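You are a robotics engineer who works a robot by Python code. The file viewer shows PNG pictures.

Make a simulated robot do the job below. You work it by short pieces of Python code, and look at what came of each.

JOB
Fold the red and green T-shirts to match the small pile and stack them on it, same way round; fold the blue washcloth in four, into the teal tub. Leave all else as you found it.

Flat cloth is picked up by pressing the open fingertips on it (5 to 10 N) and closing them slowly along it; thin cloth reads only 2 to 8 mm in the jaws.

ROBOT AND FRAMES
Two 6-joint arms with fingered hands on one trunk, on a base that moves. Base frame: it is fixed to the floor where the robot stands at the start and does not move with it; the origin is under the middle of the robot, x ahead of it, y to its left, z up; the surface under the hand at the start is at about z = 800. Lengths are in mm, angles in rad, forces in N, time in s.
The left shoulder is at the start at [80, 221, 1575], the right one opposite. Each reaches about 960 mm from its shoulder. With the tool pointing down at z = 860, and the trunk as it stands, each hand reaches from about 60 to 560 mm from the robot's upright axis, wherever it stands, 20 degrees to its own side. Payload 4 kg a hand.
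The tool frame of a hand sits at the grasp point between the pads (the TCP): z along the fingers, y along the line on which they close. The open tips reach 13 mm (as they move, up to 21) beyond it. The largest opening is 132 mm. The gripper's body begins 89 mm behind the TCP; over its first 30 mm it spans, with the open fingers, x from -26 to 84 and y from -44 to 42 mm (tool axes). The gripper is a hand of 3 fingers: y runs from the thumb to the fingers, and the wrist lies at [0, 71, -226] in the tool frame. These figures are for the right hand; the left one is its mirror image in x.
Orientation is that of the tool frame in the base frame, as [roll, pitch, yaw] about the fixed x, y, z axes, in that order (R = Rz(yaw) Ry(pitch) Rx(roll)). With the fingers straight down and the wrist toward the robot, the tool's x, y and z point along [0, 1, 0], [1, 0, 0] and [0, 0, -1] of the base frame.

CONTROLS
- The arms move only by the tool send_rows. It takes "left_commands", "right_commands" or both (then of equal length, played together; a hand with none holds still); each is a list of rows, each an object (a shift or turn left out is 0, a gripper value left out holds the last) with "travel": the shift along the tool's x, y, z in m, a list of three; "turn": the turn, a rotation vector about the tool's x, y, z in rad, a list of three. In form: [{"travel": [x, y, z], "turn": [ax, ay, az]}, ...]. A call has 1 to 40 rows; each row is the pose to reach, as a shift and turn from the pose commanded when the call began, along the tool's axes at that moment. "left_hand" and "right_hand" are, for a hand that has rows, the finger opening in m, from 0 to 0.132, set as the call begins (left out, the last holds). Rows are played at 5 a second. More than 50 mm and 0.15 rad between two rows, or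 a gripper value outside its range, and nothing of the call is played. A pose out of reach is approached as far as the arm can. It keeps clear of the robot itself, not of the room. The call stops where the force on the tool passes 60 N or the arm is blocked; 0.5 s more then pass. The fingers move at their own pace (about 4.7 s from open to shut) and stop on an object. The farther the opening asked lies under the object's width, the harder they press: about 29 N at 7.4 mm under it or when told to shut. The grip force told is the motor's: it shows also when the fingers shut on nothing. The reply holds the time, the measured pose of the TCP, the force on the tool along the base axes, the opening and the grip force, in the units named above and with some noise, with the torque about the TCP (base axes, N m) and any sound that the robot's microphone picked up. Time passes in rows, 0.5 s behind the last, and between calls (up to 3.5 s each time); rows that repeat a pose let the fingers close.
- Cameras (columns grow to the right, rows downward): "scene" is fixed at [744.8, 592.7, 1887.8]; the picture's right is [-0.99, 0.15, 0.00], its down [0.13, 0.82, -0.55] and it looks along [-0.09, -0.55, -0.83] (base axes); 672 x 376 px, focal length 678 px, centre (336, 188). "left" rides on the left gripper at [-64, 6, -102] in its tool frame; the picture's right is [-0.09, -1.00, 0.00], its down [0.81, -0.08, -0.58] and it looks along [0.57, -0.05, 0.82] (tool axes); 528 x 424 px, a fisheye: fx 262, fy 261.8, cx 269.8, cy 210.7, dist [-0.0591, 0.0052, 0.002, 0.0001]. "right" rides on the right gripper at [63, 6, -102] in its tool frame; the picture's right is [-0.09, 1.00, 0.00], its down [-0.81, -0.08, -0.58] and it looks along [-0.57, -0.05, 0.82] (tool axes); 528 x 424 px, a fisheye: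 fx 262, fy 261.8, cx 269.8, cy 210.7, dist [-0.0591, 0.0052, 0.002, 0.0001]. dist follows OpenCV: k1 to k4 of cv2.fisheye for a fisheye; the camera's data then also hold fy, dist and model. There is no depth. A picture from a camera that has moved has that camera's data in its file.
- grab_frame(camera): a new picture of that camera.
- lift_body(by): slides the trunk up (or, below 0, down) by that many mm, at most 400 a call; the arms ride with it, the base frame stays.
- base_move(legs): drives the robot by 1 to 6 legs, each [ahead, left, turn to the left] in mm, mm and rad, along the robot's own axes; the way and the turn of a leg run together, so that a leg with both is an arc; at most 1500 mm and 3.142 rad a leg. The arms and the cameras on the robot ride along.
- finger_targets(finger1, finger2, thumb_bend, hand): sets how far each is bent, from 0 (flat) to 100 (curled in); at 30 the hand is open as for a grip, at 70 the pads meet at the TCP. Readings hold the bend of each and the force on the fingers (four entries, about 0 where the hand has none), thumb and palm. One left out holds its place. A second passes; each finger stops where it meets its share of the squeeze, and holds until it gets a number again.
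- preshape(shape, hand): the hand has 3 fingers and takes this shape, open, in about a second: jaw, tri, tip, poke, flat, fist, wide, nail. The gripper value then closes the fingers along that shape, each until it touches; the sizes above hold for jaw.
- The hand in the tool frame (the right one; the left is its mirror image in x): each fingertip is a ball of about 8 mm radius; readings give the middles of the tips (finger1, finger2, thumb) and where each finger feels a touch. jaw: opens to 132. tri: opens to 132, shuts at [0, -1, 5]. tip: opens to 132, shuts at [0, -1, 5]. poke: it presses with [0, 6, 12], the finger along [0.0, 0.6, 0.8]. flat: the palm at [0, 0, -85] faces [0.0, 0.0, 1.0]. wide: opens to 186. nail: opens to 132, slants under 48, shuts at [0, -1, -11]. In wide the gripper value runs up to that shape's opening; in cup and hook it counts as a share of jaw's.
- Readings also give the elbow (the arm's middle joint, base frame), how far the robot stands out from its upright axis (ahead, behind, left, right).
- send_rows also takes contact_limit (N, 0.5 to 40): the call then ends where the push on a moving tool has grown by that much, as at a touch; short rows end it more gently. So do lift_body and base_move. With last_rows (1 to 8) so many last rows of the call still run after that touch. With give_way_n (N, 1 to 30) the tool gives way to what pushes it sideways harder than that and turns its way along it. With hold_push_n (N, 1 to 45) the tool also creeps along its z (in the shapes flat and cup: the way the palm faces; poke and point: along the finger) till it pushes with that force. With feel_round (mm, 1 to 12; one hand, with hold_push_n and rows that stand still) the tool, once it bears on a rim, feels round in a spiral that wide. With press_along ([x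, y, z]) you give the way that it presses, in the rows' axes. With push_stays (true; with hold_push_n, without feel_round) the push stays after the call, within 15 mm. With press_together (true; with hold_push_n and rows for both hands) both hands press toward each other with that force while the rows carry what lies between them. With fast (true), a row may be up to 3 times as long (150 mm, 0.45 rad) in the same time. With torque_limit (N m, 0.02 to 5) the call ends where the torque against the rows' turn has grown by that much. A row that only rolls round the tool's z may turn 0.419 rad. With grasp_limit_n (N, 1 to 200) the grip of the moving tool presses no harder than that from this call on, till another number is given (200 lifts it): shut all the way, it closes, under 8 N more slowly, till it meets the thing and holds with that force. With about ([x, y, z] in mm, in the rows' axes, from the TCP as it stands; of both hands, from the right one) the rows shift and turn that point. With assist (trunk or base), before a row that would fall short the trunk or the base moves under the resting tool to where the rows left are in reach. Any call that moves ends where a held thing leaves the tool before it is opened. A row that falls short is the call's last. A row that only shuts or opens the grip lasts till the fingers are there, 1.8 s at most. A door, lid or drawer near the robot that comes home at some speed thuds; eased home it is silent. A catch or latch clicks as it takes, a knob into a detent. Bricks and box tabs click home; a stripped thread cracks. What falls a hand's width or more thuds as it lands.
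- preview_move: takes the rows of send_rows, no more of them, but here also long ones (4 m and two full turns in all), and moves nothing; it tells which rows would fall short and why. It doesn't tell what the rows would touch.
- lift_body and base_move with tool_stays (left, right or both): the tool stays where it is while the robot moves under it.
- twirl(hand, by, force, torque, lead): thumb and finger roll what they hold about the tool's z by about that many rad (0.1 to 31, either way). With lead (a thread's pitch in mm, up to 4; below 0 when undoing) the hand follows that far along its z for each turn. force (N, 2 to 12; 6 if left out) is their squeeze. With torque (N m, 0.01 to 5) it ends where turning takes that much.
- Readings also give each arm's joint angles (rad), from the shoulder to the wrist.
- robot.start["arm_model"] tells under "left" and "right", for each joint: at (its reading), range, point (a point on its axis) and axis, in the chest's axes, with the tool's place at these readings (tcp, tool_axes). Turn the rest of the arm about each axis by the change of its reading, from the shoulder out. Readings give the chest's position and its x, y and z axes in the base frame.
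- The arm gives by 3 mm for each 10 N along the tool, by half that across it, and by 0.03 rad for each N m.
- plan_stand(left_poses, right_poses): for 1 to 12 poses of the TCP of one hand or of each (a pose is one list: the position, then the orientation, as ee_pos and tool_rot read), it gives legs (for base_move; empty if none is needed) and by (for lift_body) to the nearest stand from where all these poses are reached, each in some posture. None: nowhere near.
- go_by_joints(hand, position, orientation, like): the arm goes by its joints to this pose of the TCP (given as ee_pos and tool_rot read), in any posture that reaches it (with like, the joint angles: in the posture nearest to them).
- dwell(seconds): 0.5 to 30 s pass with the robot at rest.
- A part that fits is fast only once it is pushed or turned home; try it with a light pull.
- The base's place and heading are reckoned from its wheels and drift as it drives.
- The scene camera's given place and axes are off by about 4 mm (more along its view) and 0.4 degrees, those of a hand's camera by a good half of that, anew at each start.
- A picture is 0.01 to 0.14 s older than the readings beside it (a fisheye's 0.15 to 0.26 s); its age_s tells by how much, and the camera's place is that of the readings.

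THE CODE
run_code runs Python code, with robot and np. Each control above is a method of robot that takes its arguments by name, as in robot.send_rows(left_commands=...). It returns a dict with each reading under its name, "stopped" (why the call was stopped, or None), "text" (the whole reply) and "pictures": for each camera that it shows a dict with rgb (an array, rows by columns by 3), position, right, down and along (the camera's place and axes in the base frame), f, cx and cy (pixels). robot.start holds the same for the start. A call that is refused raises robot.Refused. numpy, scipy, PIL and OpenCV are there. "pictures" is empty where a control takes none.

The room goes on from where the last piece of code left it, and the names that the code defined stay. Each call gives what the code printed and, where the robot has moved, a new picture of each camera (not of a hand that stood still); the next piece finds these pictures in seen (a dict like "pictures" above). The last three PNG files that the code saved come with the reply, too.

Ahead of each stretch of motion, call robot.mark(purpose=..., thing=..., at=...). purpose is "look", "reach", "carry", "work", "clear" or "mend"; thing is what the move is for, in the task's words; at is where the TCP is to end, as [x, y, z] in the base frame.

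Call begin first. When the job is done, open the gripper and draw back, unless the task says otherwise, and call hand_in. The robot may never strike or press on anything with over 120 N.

Request:
begin()

```text
The code runs in /workdir/runs/start0.
t: 0.0
left_ee_pos: [671.3, 220.2, 1052.0]
left_tool_rot: [-3.14, 0.0, 1.571]
left_contact_force: [0.0, 0.0, 0.0]
left_moment: [0.0, 0.0, 0.0]
left_grip_width: 131.9
left_grasp_force: 0.0
left_shape: jaw
left_bend: [30.0, 30.0, 30.0]
left_finger forces: [0.0, 0.0, 0.0, 0.1, 0.0, 0.0]
left_fingertips: [[-12.2, 73.7, 5.9], [12.1, 73.9, 4.5], [-0.1, -75.2, 4.3]]
left_joint angles: [0.0, 1.026, 0.0, 0.257, 0.0, -1.979, 0.0]
left_elbow: [420.0, 221.0, 1414.0]
right_ee_pos: [529.8, -377.0, 922.3]
right_tool_rot: [-3.142, -0.002, 1.571]
right_contact_force: [0.0, 0.0, 0.0]
right_moment: [0.0, 0.0, 0.0]
right_grip_width: 131.9
right_grasp_force: 0.0
right_shape: jaw
right_bend: [30.0, 30.0, 30.0]
right_finger forces: [0.0, 0.1, 0.0, 0.0, 0.0, 0.0]
right_fingertips: [[12.0, 74.0, 5.4], [-12.2, 73.9, 4.7], [0.0, -74.8, 4.2]]
right_joint angles: [0.293, 0.506, 0.0, 0.834, -0.204, -2.004, -0.316]
right_elbow: [286.0, -283.0, 1265.9]
trunk travel left (down, up): [-828.0, 12.0]
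robot x, y, heading: [-3.0, 0.6, 0.002]
stands out: [800.0, 290.0, 290.0, 430.0]
chest position: [5.7, -0.7, 1575.1]
chest axes: [[1.0, 0.0, -0.0036], [0.0, 1.0, 0.0004], [0.0036, -0.0004, 1.0]]
at 0 s; pictures: scene, right, left
```

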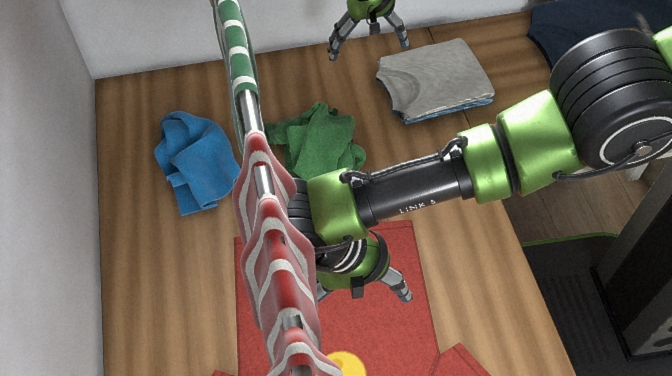

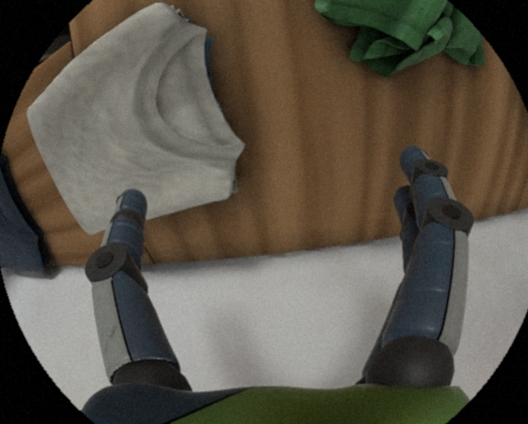

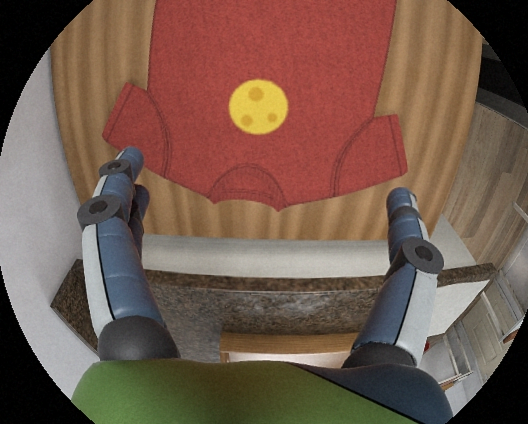

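```python
import numpy as np, cv2
from PIL import Image
S=robot.start
print(S.keys())
for k,v in S['pictures'].items():
    print(k,{a:(b if a!='rgb' else b.shape) for a,b in v.items()})
print(S['arm_model'])
def save(p,name,scale=2,crop=None):
    im=p['rgb'] if isinstance(p,dict) else p
    if crop: im=im[crop[1]:crop[3],crop[0]:crop[2]]
    im=cv2.resize(np.ascontiguousarray(im),None,fx=scale,fy=scale,interpolation=cv2.INTER_CUBIC)
    Image.fromarray(im).save(name)
save(S['pictures']['scene'],'scene.png',2.5)
save(S['pictures']['left'],'left.png',2.5)
save(S['pictures']['right'],'right.png',2.5)
```

```text
dict_keys(['stopped', 'text', 't', 'left_ee_pos', 'left_tool_rot', 'left_contact_force', 'left_moment', 'left_grip_width', 'left_grasp_force', 'left_shape', 'left_bend', 'left_finger forces', 'left_fingertips', 'left_joint angles', 'left_elbow', 'right_ee_pos', 'right_tool_rot', 'right_contact_force', 'right_moment', 'right_grip_width', 'right_grasp_force', 'right_shape', 'right_bend', 'right_finger forces', 'right_fingertips', 'right_joint angles', 'right_elbow', 'trunk travel left (down, up)', 'robot x, y, heading', 'stands out', 'chest position', 'chest axes', 'pictures', 'arm_model'])
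scene {'position': array([ 744.8,  592.7, 1887.8]), 'right': array([-0.988 ,  0.1545,  0.    ]), 'down': array([ 0.1286,  0.8224, -0.5542]), 'along': array([-0.0856, -0.5475, -0.8324]), 'f': 678.5, 'cx': 336.0, 'cy': 188.0, 'age_s': 0.098, 'rgb': (376, 672, 3)}
right {'position': array([ 534.8, -313.3, 1024.3]), 'right': array([ 0.9958, -0.0922,  0.0016]), 'down': array([-0.0763, -0.8152,  0.5742]), 'along': array([-0.0517, -0.5718, -0.8188]), 'f': 262.0, 'cx': 269.8, 'cy': 210.7, 'fy': 261.8, 'dist': array([-0.0591,  0.0052,  0.002 ,  0.0001]), 'model': 'fisheye', 'age_s': 0.18, 'rgb': (424, 528, 3)}
left {'position': array([ 677. ,  155.9, 1154.1]), 'right': array([-9.957e-01, -9.210e-02,  4.000e-04]), 'down': array([-0.0752,  0.8148,  0.5748]), 'along': array([-0.0533,  0.5723, -0.8183]), 'f': 262.0, 'cx': 269.8, 'cy': 210.7, 'fy': 261.8, 'dist': array([-0.0591,  0.0052,  0.002 ,  0.0001]), 'model': 'fisheye', 'age_s': 0.231, 'rgb': (424, 528, 3)}
{'left': {'at': [-0.00017, 1.0266, 0.0, 0.25656, 0.00017, -1.97903, 0.0], 'range': [[-1.8675, 1.8675], [-1.15192, 2.16421], [0.0, 0.0], [0.03491, 2.56563], [-2.86234, 2.86234], [-2.00713, 2.00713], [-3.00197, 3.00197]], 'point': [[73.9, 221.5, 103.9], [74.3, 221.5, 0.3], [170.7, 221.4, -57.6], [415.3, 221.3, -160.1], [509.8, 221.3, -227.2], [733.0, 221.2, -292.4], [688.3, 221.2, -346.2]], 'axis': [[-0.0036, 0.0004, 1.0], [-0.0003, -1.0, 0.0004], [0.0, 0.0, 0.0], [-0.0003, -1.0, 0.0004], [-0.9599, 0.0004, 0.2802], [-0.0002, -1.0, 0.0006], [0.6382, 0.0004, 0.7699]], 'slides': [False, False, False, False, False, False, False], 'tcp': [663.6, 221.1, -518.4], 'tool_axes': [[0.0002, 1.0, -0.0006], [1.0, -0.0002, 0.006], [0.006, -0.0006, -1.0]]}, 'right': {'at': [0.29356, 0.50632, 0.0, 0.83339, -0.20473, -2.00416, -0.31678], 'range':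 [[-1.8675, 1.8675], [-1.15192, 2.16421], [0.0, 0.0], [0.03491, 2.56563], [-2.86234, 2.86234], [-2.00713, 2.00713], [-3.00197, 3.00197]], 'point': [[73.9, -220.1, 104.1], [74.3, -220.2, 0.5], [126.8, -236.0, -97.7], [281.2, -282.5, -308.3], [375.1, -310.9, -369.9], [592.0, -376.4, -422.4], [547.4, -376.4, -476.4]], 'axis': [[0.0036, -0.0004, -1.0], [-0.2894, -0.9572, -0.0007], [0.0, 0.0, 0.0], [-0.2894, -0.9572, -0.0007], [0.9326, -0.2818, -0.2255], [-0.2395, -0.9506, 0.1975], [-0.6366, 0.0002, -0.7712]], 'slides': [False, False, False, False, False, False, False], 'tcp': [523.1, -376.3, -648.5], 'tool_axes': [[-0.0007, 1.0, 0.0009], [1.0, 0.0007, 0.008], [0.008, 0.0009, -1.0]]}}
at 0 s; pictures: scene.png, left.png, right.png
```

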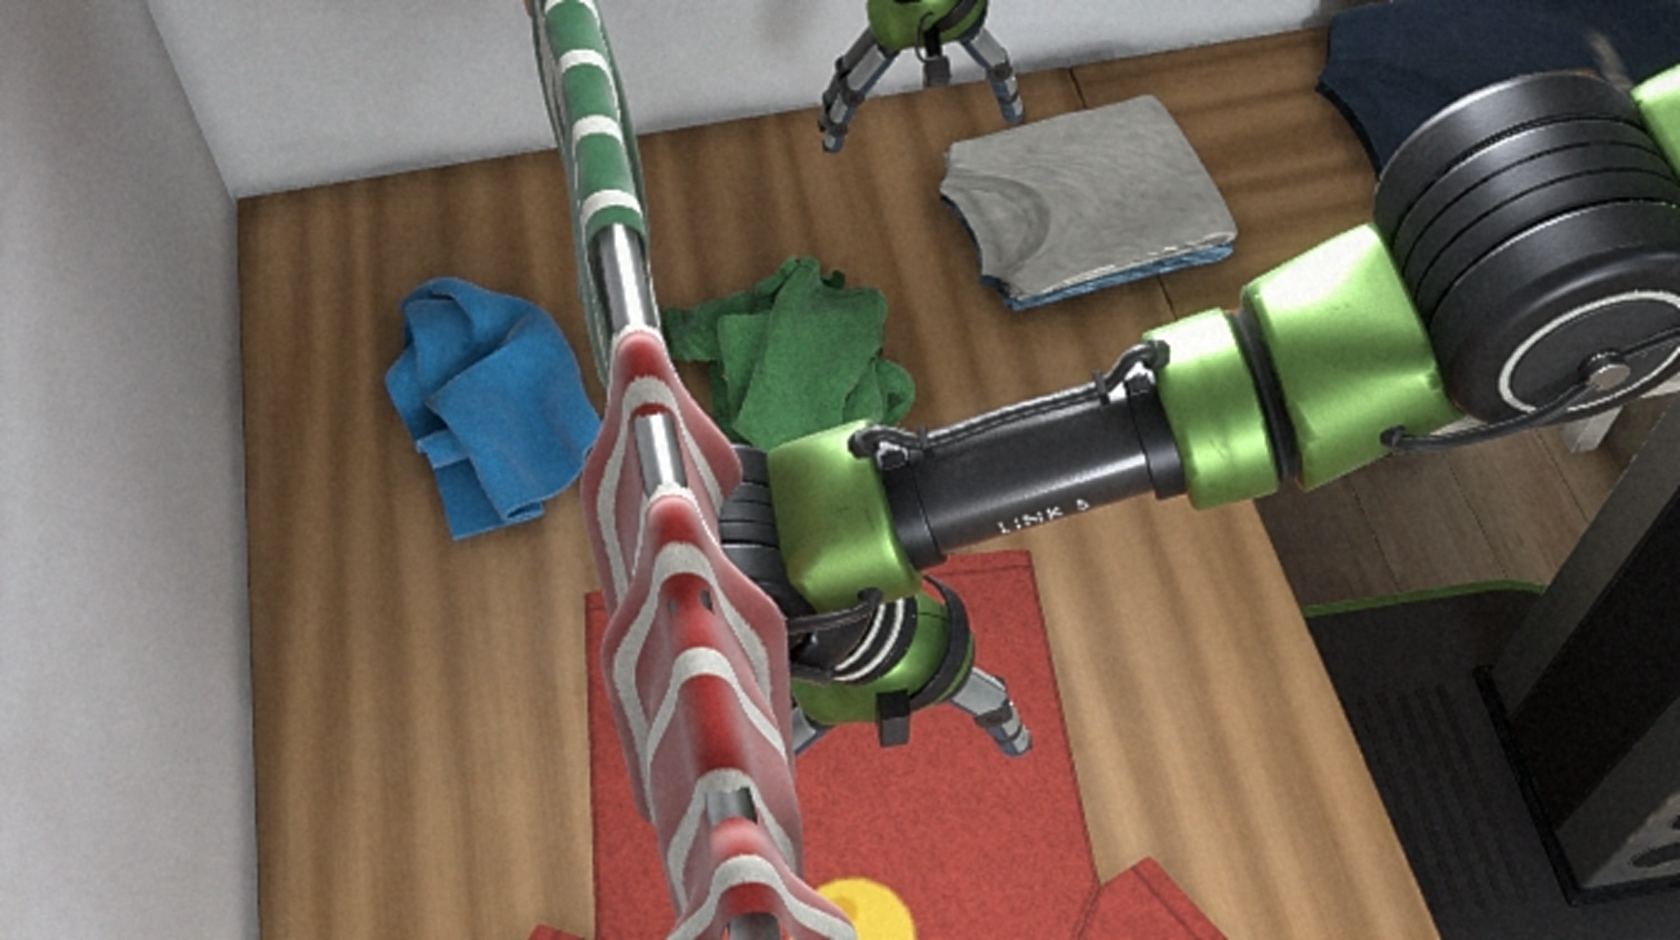

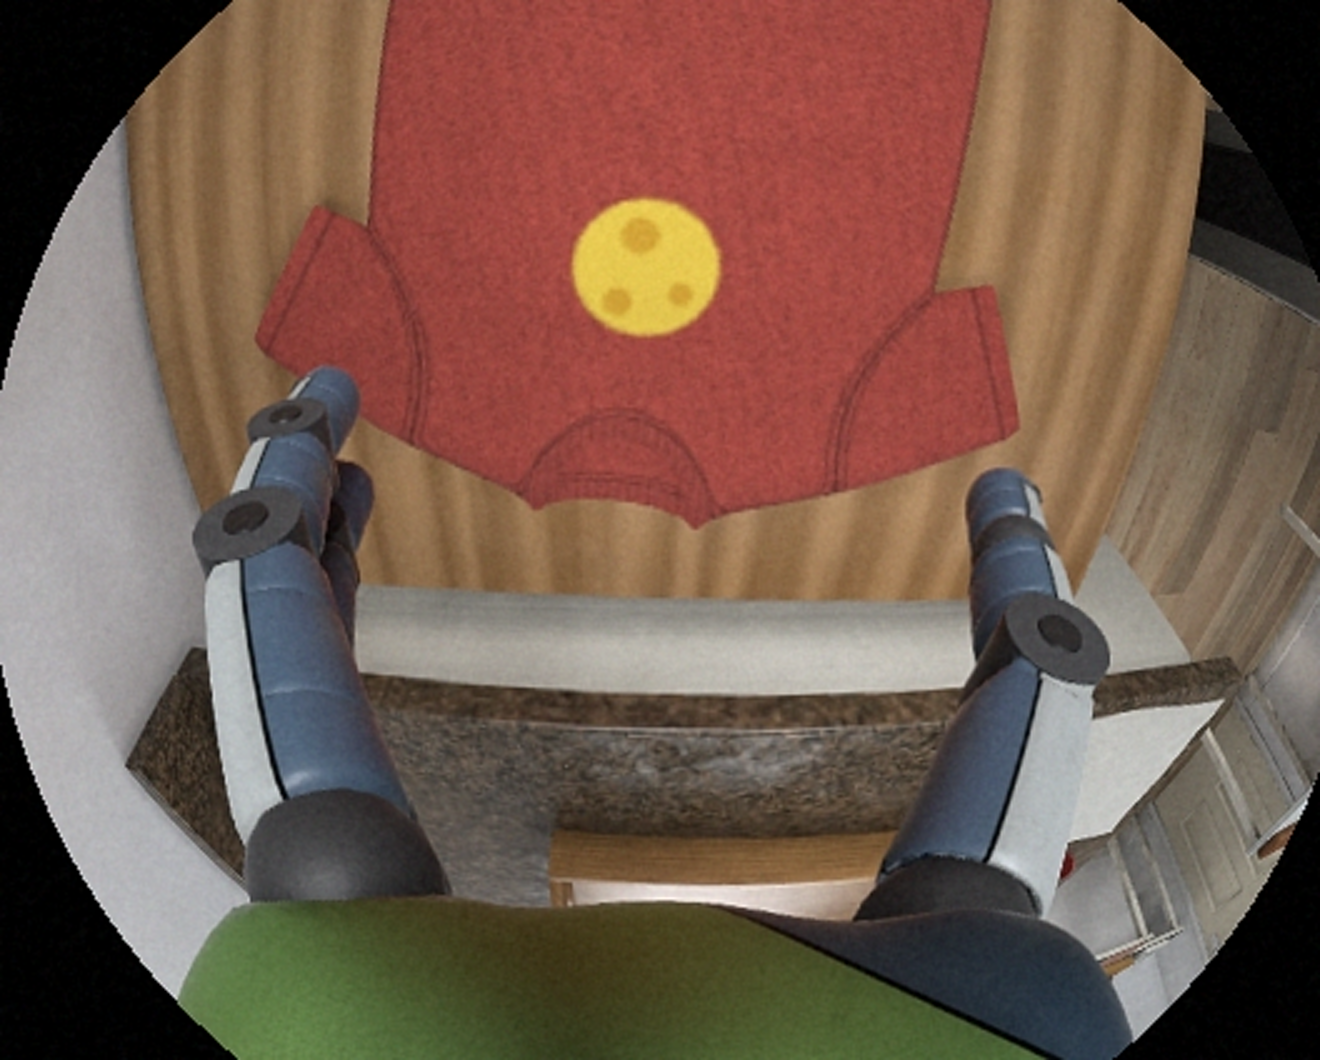

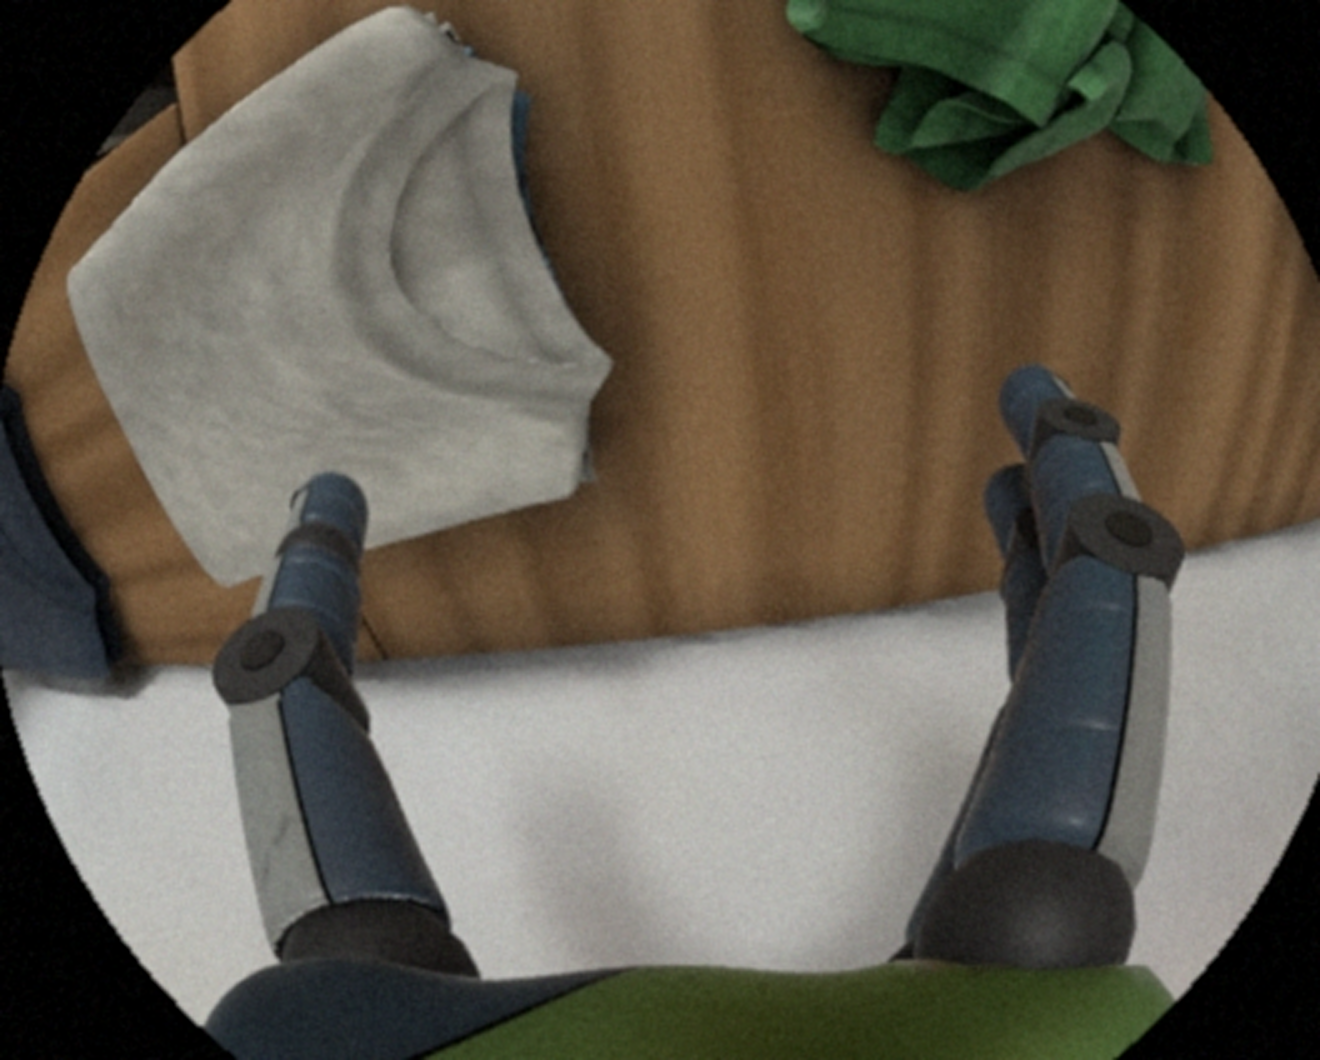

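```python
def proj(p,P):
    P=np.asarray(P,float); d=P-p['position']
    x=d@p['right']; y=d@p['down']; z=d@p['along']
    if p.get('model')=='fisheye':
        r=np.hypot(x,y); th=np.arctan2(r,z); k=p['dist']
        td=th*(1+k[0]*th**2+k[1]*th**4+k[2]*th**6+k[3]*th**8)
        s=td/np.maximum(r,1e-9)
        u=p['cx']+p['f']*x*s; v=p['cy']+p['fy']*y*s
        bad=th>1.4
    else:
        u=p['cx']+p['f']*x/z; v=p['cy']+p['f']*y/z; bad=z<=0
    u=np.where(bad,-1e3,u); v=np.where(bad,-1e3,v)
    return np.stack([u,v],-1)
def ray(p,u,v):
    if p.get('model')=='fisheye':
        a=(u-p['cx'])/p['f']; b=(v-p['cy'])/p['fy']; td=np.hypot(a,b); k=p['dist']; th=td
        for i in range(30):
            f=th*(1+k[0]*th**2+k[1]*th**4+k[2]*th**6+k[3]*th**8)-td
            th-=f/(1+3*k[0]*th**2+5*k[1]*th**4+7*k[2]*th**6+9*k[3]*th**8)
        s=np.sin(th)/max(td,1e-9)
        d=a*s*p['right']+b*s*p['down']+np.cos(th)*p['along']
    else:
        d=(u-p['cx'])/p['f']*p['right']+(v-p['cy'])/p['f']*p['down']+p['along']
    return d/np.linalg.norm(d)
def hit(p,u,v,z=800):
    d=ray(p,u,v); return p['position']+d*(z-p['position'][2])/d[2]
def tri(*obs):
    A=np.zeros((3,3)); b=np.zeros(3)
    for p,u,v in obs:
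        d=ray(p,u,v); M=np.eye(3)-np.outer(d,d); A+=M; b+=M@p['position']
    X=np.linalg.solve(A,b)
    return X,[np.linalg.norm(np.cross(X-p['position'],ray(p,u,v))) for p,u,v in obs]
def ortho(p,name=None,xr=(100,1200),yr=(-650,650),z=800,s=1.0,grid=50,pts=None):
    # picture: up = +x, left = +y
    W=int((yr[1]-yr[0])*s); H=int((xr[1]-xr[0])*s)
    Y,X=np.meshgrid(yr[1]-(np.arange(W)+.5)/s, xr[1]-(np.arange(H)+.5)/s)
    uv=proj(p,np.stack([X,Y,np.full_like(X,z)],-1)).astype(np.float32)
    im=cv2.remap(np.ascontiguousarray(p['rgb']),uv[...,0],uv[...,1],cv2.INTER_CUBIC)
    if grid:
        ov=im.copy()
        for x in np.arange(np.ceil(xr[0]/grid)*grid,xr[1],grid):
            r=int((xr[1]-x)*s); cv2.line(ov,(0,r),(W,r),(255,255,255),1)
        for y in np.arange(np.ceil(yr[0]/grid)*grid,yr[1],grid):
            c=int((yr[1]-y)*s); cv2.line(ov,(c,0),(c,H),(255,255,255),1)
        im=cv2.addWeighted(ov,.25,im,.75,0)
        for x in np.arange(np.ceil(xr[0]/grid)*grid,xr[1],grid):
            cv2.putText(im,str(int(x)),(2,int((xr[1]-x)*s)-2),cv2.FONT_HERSHEY_SIMPLEX,.42,(255,255,0),1,cv2.LINE_AA)
        for y in np.arange(np.ceil(yr[0]/grid)*grid,yr[1],grid):
            cv2.putText(im,str(int(y)),(int((yr[1]-y)*s)+2,12),cv2.FONT_HERSHEY_SIMPLEX,.42,(0,255,255),1,cv2.LINE_AA)
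    if pts is not None:
        for q in pts:
            cv2.circle(im,(int((yr[1]-q[1])*s),int((xr[1]-q[0])*s)),4,(255,0,255),1,cv2.LINE_AA)
    if name: Image.fromarray(im).save(name)
    return im
P0=S['pictures']
ortho(P0['scene'],'o_scene.png',xr=(-100,1200),yr=(-750,650))
ortho(P0['left'],'o_left.png',xr=(100,1200),yr=(-200,900))
ortho(P0['right'],'o_right.png',xr=(0,1000),yr=(-700,-100),s=1.4)
```

```text
at 0 s; pictures: o_scene.png, o_left.png, o_right.png
```

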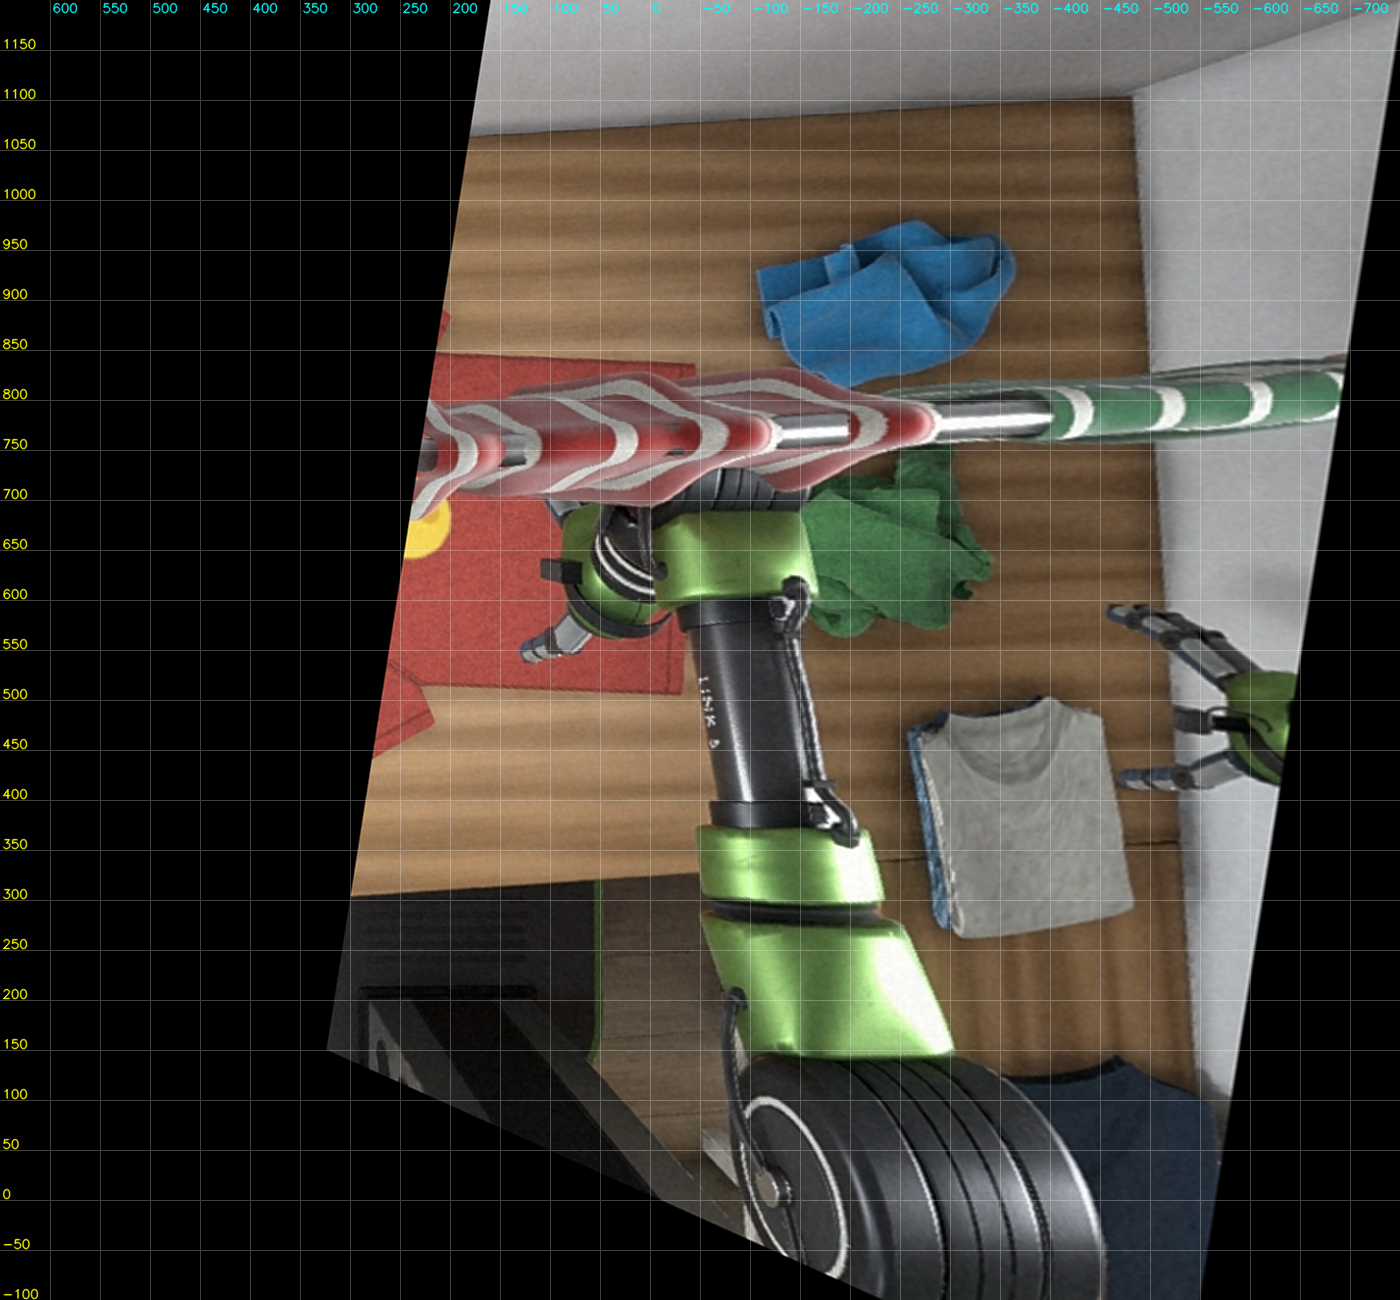

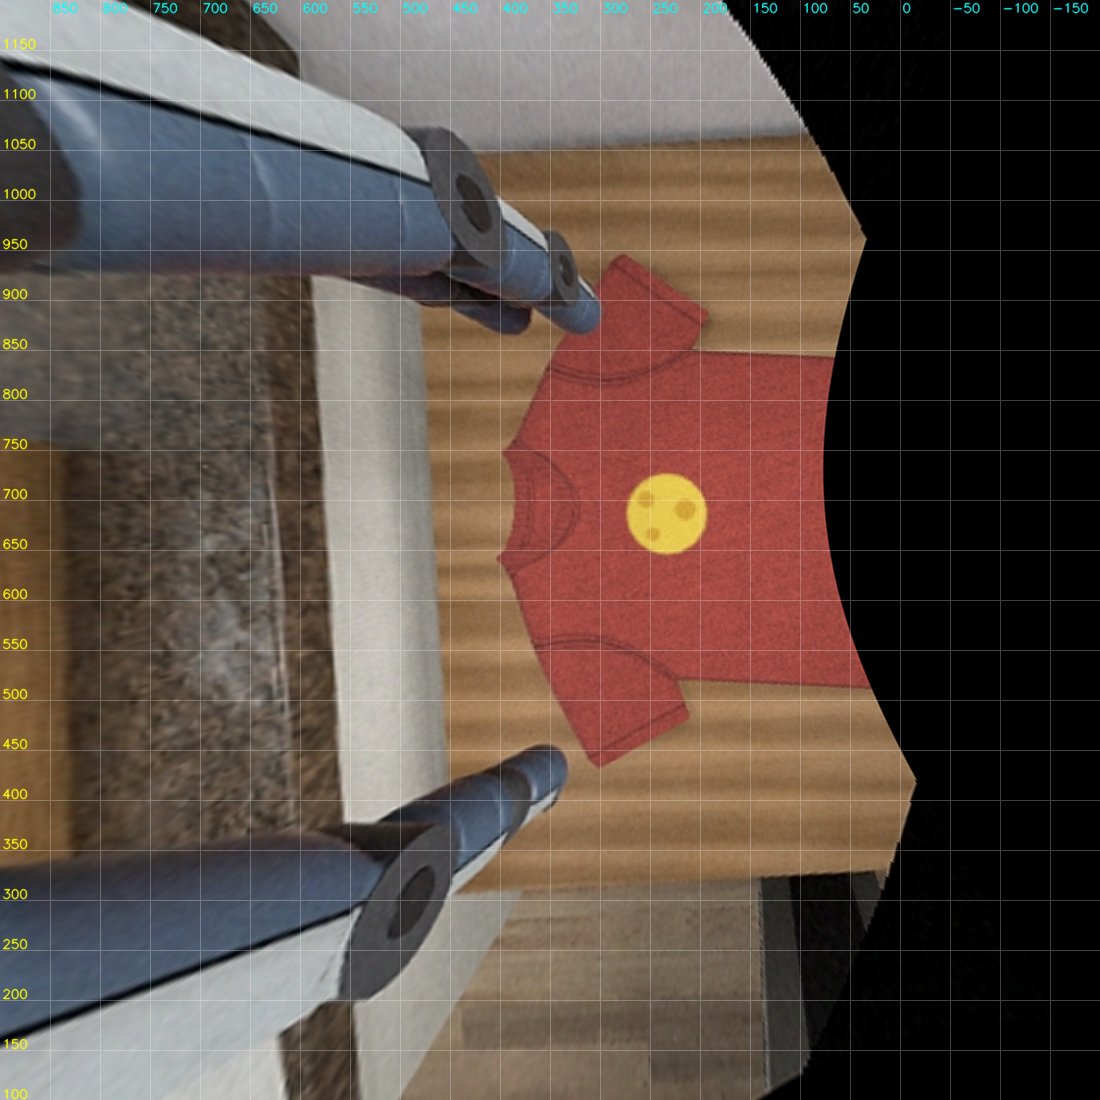

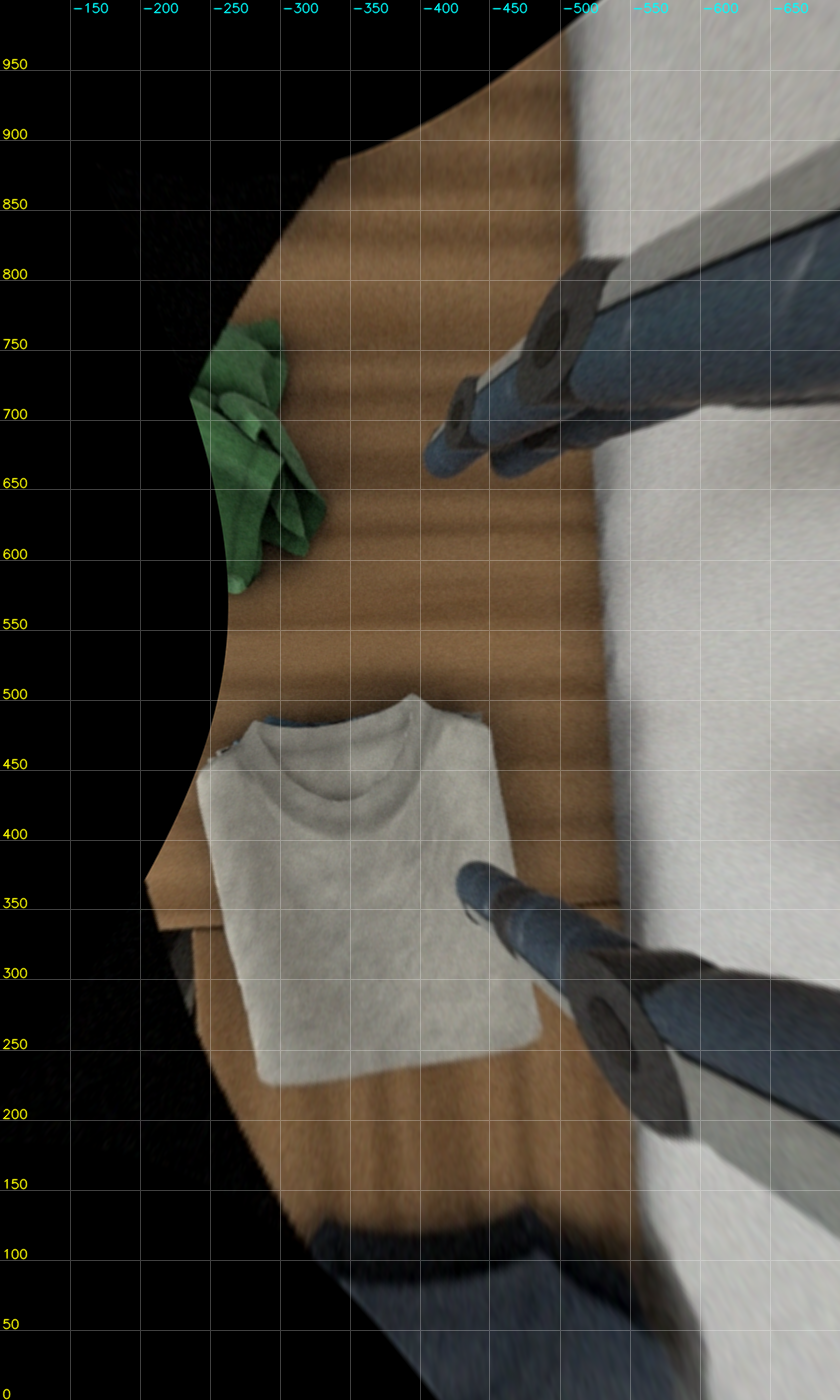

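```python
from scipy.spatial.transform import Rotation as Rot, Slerp
from scipy.optimize import least_squares
AM=S['arm_model']
last=S
def Rm(rpy): return Rot.from_euler('xyz',rpy).as_matrix()
def rpy(R): return Rot.from_matrix(R).as_euler('xyz')
def rod(a,t):
    K=np.array([[0,-a[2],a[1]],[a[2],0,-a[0]],[-a[1],a[0],0]])
    return np.eye(3)+np.sin(t)*K+(1-np.cos(t))*K@K
def fk_chest(h,q):
    m=AM[h]; R=np.eye(3); t=np.zeros(3); pts=[]
    for i in range(7):
        a=np.array(m['axis'][i]); p=np.array(m['point'][i])
        pts.append(R@p+t)
        if i==2: continue
        Ri=rod(a/np.linalg.norm(a),q[i]-m['at'][i]); ti=p-Ri@p
        t=R@ti+t; R=R@Ri
    return R@np.array(m['tcp'])+t, R@np.array(m['tool_axes']).T, np.array(pts)
def chest(r=None):
    r=r or last
    return np.array(r['chest position']), np.array(r['chest axes']).T
def fk(h,q,ch=None):
    c,C=ch or chest(); p,R,pts=fk_chest(h,q)
    return c+C@p, C@R, c+pts@C.T
IDX=[0,1,3,4,5,6]
def ik(h,p,R,q0,ch=None):
    rg=np.array(AM[h]['range'])[IDX]
    def f(x):
        q=np.zeros(7); q[IDX]=x
        pp,RR,_=fk(h,q,ch)
        return np.r_[pp-p, 200*Rot.from_matrix(RR@R.T).as_rotvec()]
    x0=np.clip(np.array(q0)[IDX],rg[:,0]+1e-3,rg[:,1]-1e-3)
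    s=least_squares(f,x0,bounds=(rg[:,0],rg[:,1]),max_nfev=40)
    q=np.zeros(7); q[IDX]=s.x
    return q,np.linalg.norm(s.fun)
for h in ('left','right'):
    p,R,pts=fk(h,S[h+'_joint angles']); print(p,rpy(R)); print(pts.round())
def Rdown(yaw,tilt=0.,roll=0.):
    # tool y (thumb->fingers) points along azimuth yaw (deg); tilt>0 swings the fingertips toward +y tool (deg)
    a=np.radians(yaw); y=np.array([np.cos(a),np.sin(a),0]); z=np.array([0,0,-1.]); x=np.cross(y,z)
    R=np.stack([x,y,z],1)
    return R@Rot.from_rotvec([-np.radians(tilt),0,0]).as_matrix()@Rot.from_rotvec([0,np.radians(roll),0]).as_matrix()
print(Rdown(0), Rdown(0,20))
```

```text
[ 667.28604152  220.74744113 1054.15362826] [3.13932272e+00 3.70891961e-05 1.57071775e+00]
[[  80.  221. 1679.]
 [  80.  221. 1575.]
 [ 176.  221. 1517.]
 [ 420.  221. 1413.]
 [ 515.  221. 1346.]
 [ 738.  221. 1280.]
 [ 693.  221. 1226.]]
[ 526.6332997  -376.40681256  924.54741339] [ 3.13655743e+00 -1.35903597e-03  1.57132146e+00]
[[  80. -221. 1679.]
 [  80. -221. 1575.]
 [ 132. -237. 1477.]
 [ 286. -283. 1266.]
 [ 379. -311. 1204.]
 [ 596. -377. 1150.]
 [ 551. -377. 1097.]]
[[ 0.  1.  0.]
 [ 1.  0.  0.]
 [ 0.  0. -1.]] [[ 0.          0.93969262  0.34202014]
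 [ 1.          0.          0.        ]
 [ 0.          0.34202014 -0.93969262]]
at 0 s; pictures: none, as the robot has not moved
```

```python
LOG=[]
def pose(h,r=None):
    r=r or last
    return np.array(r[h+'_ee_pos'],float), Rm(r[h+'_tool_rot'])
def brief(r):
    s='t=%.1f stopped=%s'%(r['t'],r['stopped'])
    for h in ('left','right'):
        s+='\n %s p=%s rpy=%s F=%s w=%s g=%s q=%s'%(h[0],r[h+'_ee_pos'],r[h+'_tool_rot'],r[h+'_contact_force'],r[h+'_grip_width'],r[h+'_grasp_force'],np.round(r[h+'_joint angles'],2).tolist())
    s+='\n base %s chest %s'%(r['robot x, y, heading'],r['chest position'])
    extra=[l for l in r['text'].split('\n') if not any(l.startswith(k) for k in ('t:','left_','right_','trunk travel','robot x','stands out','chest '))]
    if extra: s+='\n '+' | '.join(extra)
    print(s)
def upd(r,show=True):
    global last
    last=r; LOG.append({k:v for k,v in r.items() if k!='pictures'})
    if show: brief(r)
    return r
def path(wps,n=None,v=40.,w=0.12,ease=True):
    """wps: list of (p,R) incl. start; returns n poses after the start, on a rounded path"""
    from scipy.interpolate import PchipInterpolator
    P=np.array([a for a,b in wps],float); Rs=Rot.from_matrix([b for a,b in wps])
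    d=np.array([max(np.linalg.norm(P[i+1]-P[i])/v,(Rs[i+1]*Rs[i].inv()).magnitude()/w,1e-3) for i in range(len(P)-1)])
    s=np.r_[0,np.cumsum(d)]
    if n is None: n=max(1,int(np.ceil(s[-1]*(1.15 if ease else 1)))+(1 if ease else 0))
    u=np.arange(1,n+1)/n
    if ease and n>=4:
        e=np.ones(n); e[0]=e[-1]=.45; e[1]=e[-2]=.85; u=np.cumsum(e)/e.sum()
    u=np.clip(u*s[-1],0,s[-1])
    pp=PchipInterpolator(s,P)(u) if len(P)>2 else P[0]+np.outer(u/s[-1],P[1]-P[0])
    RR=Slerp(s,Rs)(u).as_matrix()
    return list(zip(pp,RR))
def rows_of(start,poses):
    p0,R0=start
    return [{'travel':(R0.T@(p-p0)/1000).tolist(),'turn':Rot.from_matrix(R0.T@R).as_rotvec().tolist()} for p,R in poses]
def check(h,poses,q=None,ch=None,verbose=True):
    q=np.array(q if q is not None else last[h+'_joint angles']); out=[]; worst=0; jump=0; Q=[];E=[];Wr=[]
    for p,R in poses:
        q2,e=ik(h,p,R,q,ch); jump=max(jump,np.abs(q2-q).max()); q=q2; worst=max(worst,e); Q.append(q)
        pts=fk(h,q,ch)[2]; E.append(pts[3]); Wr.append(pts[5])
    Q=np.array(Q);E=np.array(E);Wr=np.array(Wr)
    if verbose:
        print(h,'n',len(poses),'err %.1f jump %.2f'%(worst,jump),'qmin',Q.min(0).round(2)[IDX],'qmax',Q.max(0).round(2)[IDX],'elbow zmin %.0f end'%E[:,2].min(),E[-1].round(),'wrist zmax %.0f end'%Wr[:,2].max(),Wr[-1].round())
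    return Q,worst
CMD={}
def cur(h):
    return CMD.get(h) or pose(h)
def plan(L=None,R=None,n=None,**kw):
    W={}
    if L is not None: W['left']=[cur('left')]+[(np.array(p,float),r) for p,r in L]
    if R is not None: W['right']=[cur('right')]+[(np.array(p,float),r) for p,r in R]
    if n is None: n=max(len(path(w,**kw)) for w in W.values())
    return {h:path(w,n=n,**kw) for h,w in W.items()}
def play(PL,lh=None,rh=None,show=True,**kw):
    n=len(next(iter(PL.values()))); k=int(np.ceil(n/40)); step=int(np.ceil(n/k))
    for i in range(0,n,step):
        a={h+'_commands':rows_of(cur(h),PL[h][i:i+step]) for h in PL}
        if i==0:
            if lh is not None: a['left_hand']=lh/1000
            if rh is not None: a['right_hand']=rh/1000
        r=robot.send_rows(**a,**kw); upd(r,show and (i+step>=n or r['stopped'] is not None))
        for h in PL:
            tgt=PL[h][min(i+step,n)-1]; m=pose(h)
            ok=r['stopped'] is None and 'hold_push_n' not in kw and np.linalg.norm(tgt[0]-m[0])<6 and Rot.from_matrix(tgt[1]@m[1].T).magnitude()<0.04
            CMD[h]=tgt if ok else None
        if r['stopped'] is not None: break
    return r
def cam_of(h,p,R):
    c=dict(P0[h]); p0,R0=pose(h,S); T=R@R0.T
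    c['position']=p+T@(c['position']-p0)
    for k in ('right','down','along'): c[k]=T@c[k]
    return c
for yawL,rollL in [(-90,40),(-60,40),(-90,50)]:
    PL=plan(L=[([430,230,1170],Rdown(yawL,0,rollL))]); check('left',PL['left']); c=cam_of('left',*PL['left'][-1]); print(c['position'].round(),c['along'].round(2))
for yawR,rollR in [(-80,0),(-80,-15),(-60,-10)]:
    PL=plan(R=[([300,-300,1150],Rdown(yawR,0,rollR))]); check('right',PL['right']); c=cam_of('right',*PL['right'][-1]); print(c['position'].round(),c['along'].round(2))
save(P0['left'],'l2.png',5,(330,180,528,424))
```

```text
left n 18 err 285.3 jump 0.19 qmin [-0.54  0.81  0.03 -1.14 -2.01 -0.46] qmax [-0.01  1.13  0.31 -0.03 -1.93 -0.03] elbow zmin 1346 end [ 336.   66. 1346.] wrist zmax 1280 end [ 534.  -54. 1091.]
[ 315.  224. 1207.] [ 0.96  0.05 -0.26]
left n 13 err 247.5 jump 0.18 qmin [-0.46  0.85  0.03 -0.91 -2.01 -0.14] qmax [-0.01  1.13  0.3  -0.04 -1.95  0.16] elbow zmin 1358 end [ 355.   83. 1358.] wrist zmax 1280 end [ 571.  -26. 1113.]
[ 333.  168. 1207.] [ 0.81  0.53 -0.26]
left n 18 err 276.3 jump 0.25 qmin [-0.66  0.53  0.03 -1.39 -2.01 -0.24] qmax [-0.01  1.13  0.32 -0.04 -1.92  0.75] elbow zmin 1270 end [ 255.   86. 1270.] wrist zmax 1280 end [374.  -6. 960.]
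[ 310.  224. 1186.] [ 0.99  0.05 -0.09]
right n 15 err 94.3 jump 0.33 qmin [ 0.3  -0.47  0.82 -0.18 -2.01 -0.28] qmax [ 0.42  0.51  2.52  0.61 -2.01  1.33] elbow zmin 1198 end [ -45. -165. 1224.] wrist zmax 1349 end [ 248. -296. 1349.]
[ 364. -294. 1252.] [-0.57 -0.05 -0.82]
right n 15 err 239.1 jump 0.38 qmin [ 0.29  0.52  0.03 -0.18 -2.01 -0.27] qmax [ 0.35  0.93  0.81  0.49 -1.93  1.42] elbow zmin 1268 end [ 378. -329. 1371.] wrist zmax 1154 end [ 615. -414. 1136.]
[ 388. -290. 1232.] [-0.76 -0.08 -0.64]
right n 12 err 122.0 jump 0.45 qmin [ 0.24 -0.54  0.82 -0.18 -2.01 -0.27] qmax [ 0.31  0.51  2.52  0.37 -2.01  1.09] elbow zmin 1199 end [ -76. -183. 1234.] wrist zmax 1336 end [ 244. -260. 1336.]
[ 372. -264. 1239.] [-0.64 -0.31 -0.71]
at 0 s; pictures: l2.png
```

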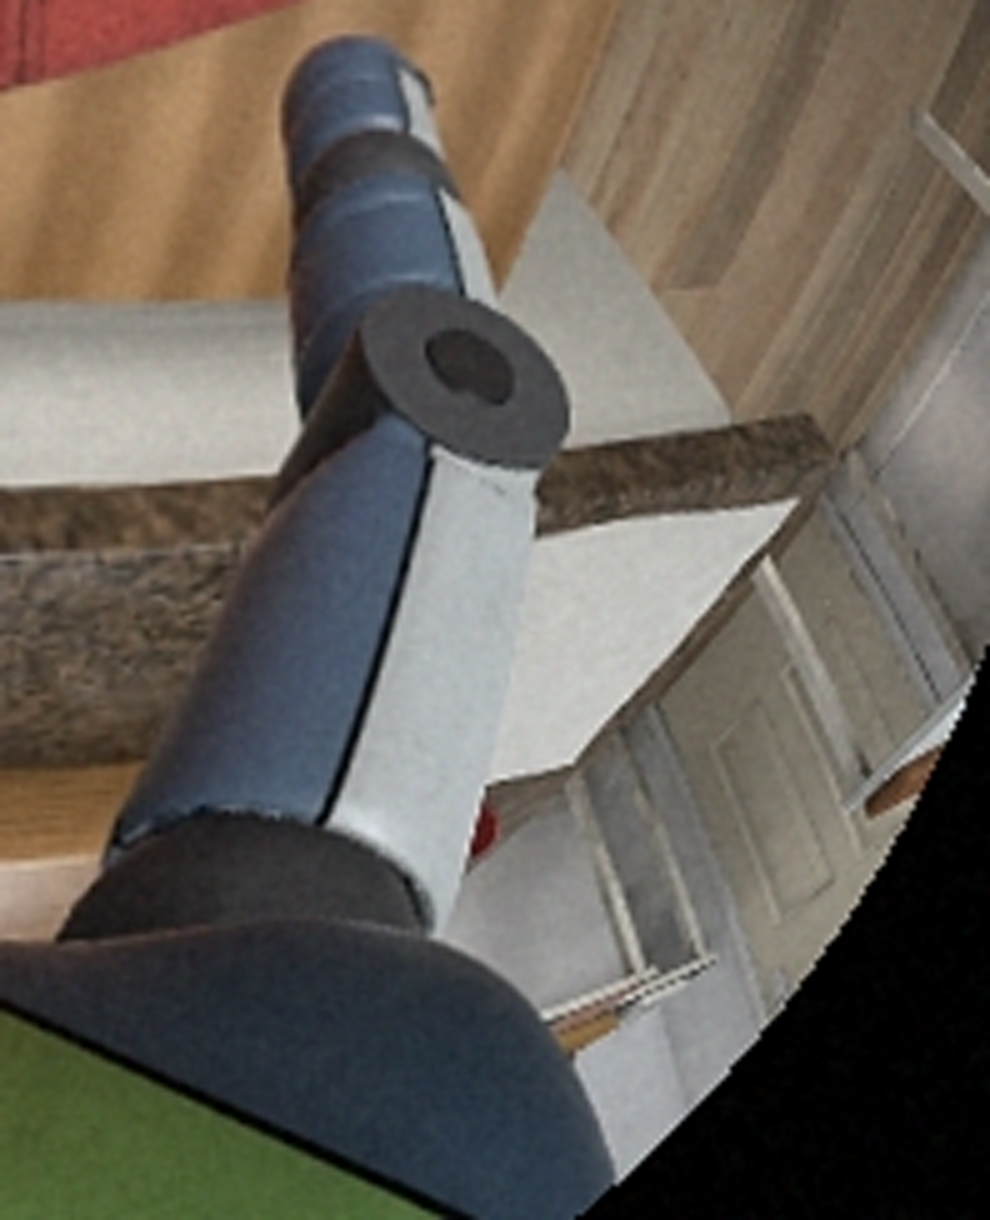

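```python
def lookik(h,campos,camdir,q0=None,wpos=0.3,wq=15,ch=None,seeds=12):
    q0=np.array(q0 if q0 is not None else last[h+'_joint angles']); rg=np.array(AM[h]['range'])[IDX]*0.97
    camdir=np.array(camdir,float); camdir/=np.linalg.norm(camdir)
    def f(x):
        q=np.zeros(7); q[IDX]=x; p,R,_=fk(h,q,ch); c=cam_of(h,p,R)
        return np.r_[wpos*(c['position']-campos),200*(c['along']-camdir),wq*(x-q0[IDX])]
    res=[]; rs=np.random.RandomState(0)
    for k in range(seeds):
        x0=np.clip(q0[IDX]+(rs.randn(6)*0.7 if k else 0),rg[:,0]+.05,rg[:,1]-.05)
        s=least_squares(f,x0,bounds=(np.maximum(rg[:,0],[-9,-9,0.15,-9,-9,-9]),rg[:,1]),max_nfev=60) if x0[2]>0.15 else None
        if s is not None: res.append((s.cost,s.x))
    res.sort(key=lambda a:a[0]); q=np.zeros(7); q[IDX]=res[0][1]
    p,R,pts=fk(h,q,ch); c=cam_of(h,p,R)
    print(h,'q',q.round(2),'tcp',p.round(),'cam',c['position'].round(),'along',c['along'].round(2),'down',c['down'].round(2),'elbow',pts[3].round(),'wrist',pts[5].round()); print(R.round(2))
    return q,p,R
qa=lookik('left',[400,200,1200],[.85,-.4,-.1])
qb=lookik('right',[380,-300,1150],[-.65,-.15,-.75])
qc=lookik('right',[400,-300,1200],[.85,.3,-.1])
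qd=lookik('left',[400,100,1200],[-.4,-.6,-.6])
```

```text
left q [ 0.39 -0.05  0.    1.72  1.19 -1.69 -1.01] tcp [ 524.  147. 1186.] cam [ 417.  203. 1196.] along [ 0.9  -0.43 -0.11] down [ 0.29  0.77 -0.57] elbow [  96.  227. 1199.] wrist [ 415.  357. 1194.]
[[ 0.78  0.26  0.56]
 [ 0.43  0.44 -0.79]
 [-0.45  0.86  0.23]]
right q [ 0.38 -0.3   0.    2.15  0.33 -1.95  1.45] tcp [ 312. -335. 1028.] cam [ 384. -312. 1122.] along [-0.64 -0.16 -0.76] down [-0.74  0.4   0.54] elbow [  10. -193. 1206.] wrist [ 325. -319. 1264.]
[[ 0.99 -0.12 -0.09]
 [-0.15 -0.92 -0.36]
 [-0.04  0.37 -0.93]]
right q [ 0.63  0.03  0.    1.77  0.99 -1.82 -1.21] tcp [ 522. -256. 1187.] cam [ 411. -302. 1199.] along [ 0.94  0.33 -0.12] down [ 0.29 -0.91 -0.28] elbow [ 119. -249. 1201.] wrist [ 396. -449. 1241.]
[[-0.79  0.13  0.6 ]
 [ 0.58 -0.18  0.8 ]
 [ 0.21  0.98  0.06]]
left q [ 0.03 -0.16  0.    1.69  1.68 -1.95  0.94] tcp [ 371.   -0. 1100.] cam [ 417.   81. 1177.] along [-0.41 -0.64 -0.64] down [-0.73  0.66 -0.18] elbow [  57.  220. 1199.] wrist [ 396.  230. 1146.]
[[-0.78  0.62  0.08]
 [ 0.2   0.38 -0.9 ]
 [-0.59 -0.69 -0.42]]
at 0 s; pictures: none, as the robot has not moved
```

```python
def jpath(h,q1,n,q0=None):
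    q0=np.array(q0 if q0 is not None else last[h+'_joint angles'])
    e=np.ones(n); e[0]=e[-1]=.45; e[1]=e[-2]=.85; u=np.cumsum(e)/e.sum()
    return [fk(h,q0+(q1-q0)*t)[:2] for t in u]
def steps(start,poses):
    A=[start]+list(poses)
    return max(np.linalg.norm(A[i+1][0]-A[i][0]) for i in range(len(poses))), max(Rot.from_matrix(A[i+1][1]@A[i][1].T).magnitude() for i in range(len(poses)))
qb=lookik('right',[420,-290,1150],[-.68,-.12,-.72])
PL={'left':jpath('left',qa[0],20),'right':jpath('right',qb[0],20)}
for h in PL:
    check(h,PL[h]); print(steps(cur(h),PL[h])); print(np.array([p for p,R in PL[h]])[::3].round())
q0=np.array(last['left_joint angles']); print(np.array([fk('left',q0+(qa[0]-q0)*t)[2][5] for t in np.linspace(0,1,6)]).round())
r=robot.preview_move(**{h+'_commands':rows_of(cur(h),PL[h]) for h in PL}); print(r['text'])
```

```text
right q [-0.01  0.69  0.    0.15 -0.9  -1.95 -2.1 ] tcp [ 369. -314. 1004.] cam [ 454. -300. 1087.] along [-0.67 -0.12 -0.73] down [ 0.73  0.06 -0.68] elbow [ 348. -217. 1310.] wrist [ 577. -214. 1053.]
[[-0.2  -0.14 -0.97]
 [-0.07  0.99 -0.13]
 [ 0.98  0.04 -0.21]]
left n 20 err 0.0 jump 0.08 qmin [ 0.01 -0.05  0.29  0.03 -1.97 -1.01] qmax [ 0.39  1.    1.72  1.19 -1.69 -0.02] elbow zmin 1199 end [  96.  227. 1199.] wrist zmax 1274 end [ 415.  357. 1194.]
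(np.float64(28.569842062569546), 0.10373585409887577)
[[ 668.  217. 1047.]
 [ 670.  196. 1017.]
 [ 665.  176. 1008.]
 [ 651.  163. 1023.]
 [ 624.  154. 1059.]
 [ 584.  149. 1112.]
 [ 533.  147. 1175.]]
right n 20 err 0.0 jump 0.11 qmin [-0.01  0.51  0.22 -0.92 -2.   -2.16] qmax [ 0.29  0.67  0.82 -0.22 -1.95 -0.36] elbow zmin 1267 end [ 332. -217. 1295.] wrist zmax 1147 end [ 577. -214. 1053.]
(np.float64(13.120377248816009), 0.11841812241876708)
[[ 524. -372.  923.]
 [ 505. -348.  914.]
 [ 476. -326.  913.]
 [ 444. -312.  920.]
 [ 413. -306.  938.]
 [ 386. -307.  965.]
 [ 370. -313.  998.]]
[[ 738.  221. 1280.]
 [ 702.  269. 1235.]
 [ 648.  309. 1202.]
 [ 579.  338. 1183.]
 [ 500.  354. 1180.]
 [ 415.  357. 1194.]]
left hand would fall short: row 2, 3, 4, 5, 6, 7, 8, 9, 10, 11, 12, 13, 14, 15, 16, 17, 18, 19, 20 (row 2: joint 3 at its end (1 is at the shoulder); short by 12.0 mm and 0.087 rad; another posture of the arm reaches the last pose; with assist the robot looks for a place from which the rows are in reach)
left fingertips at the last pose, as now bent (base frame): [[532.0, 171.0, 1258.0], [551.0, 181.0, 1247.0], [502.0, 111.0, 1124.0]]
right fingertips at the last pose, as now bent (base frame): [[349.0, -242.0, 1019.0], [354.0, -240.0, 995.0], [374.0, -388.0, 1001.0]]
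at 0 s; pictures: scene
```

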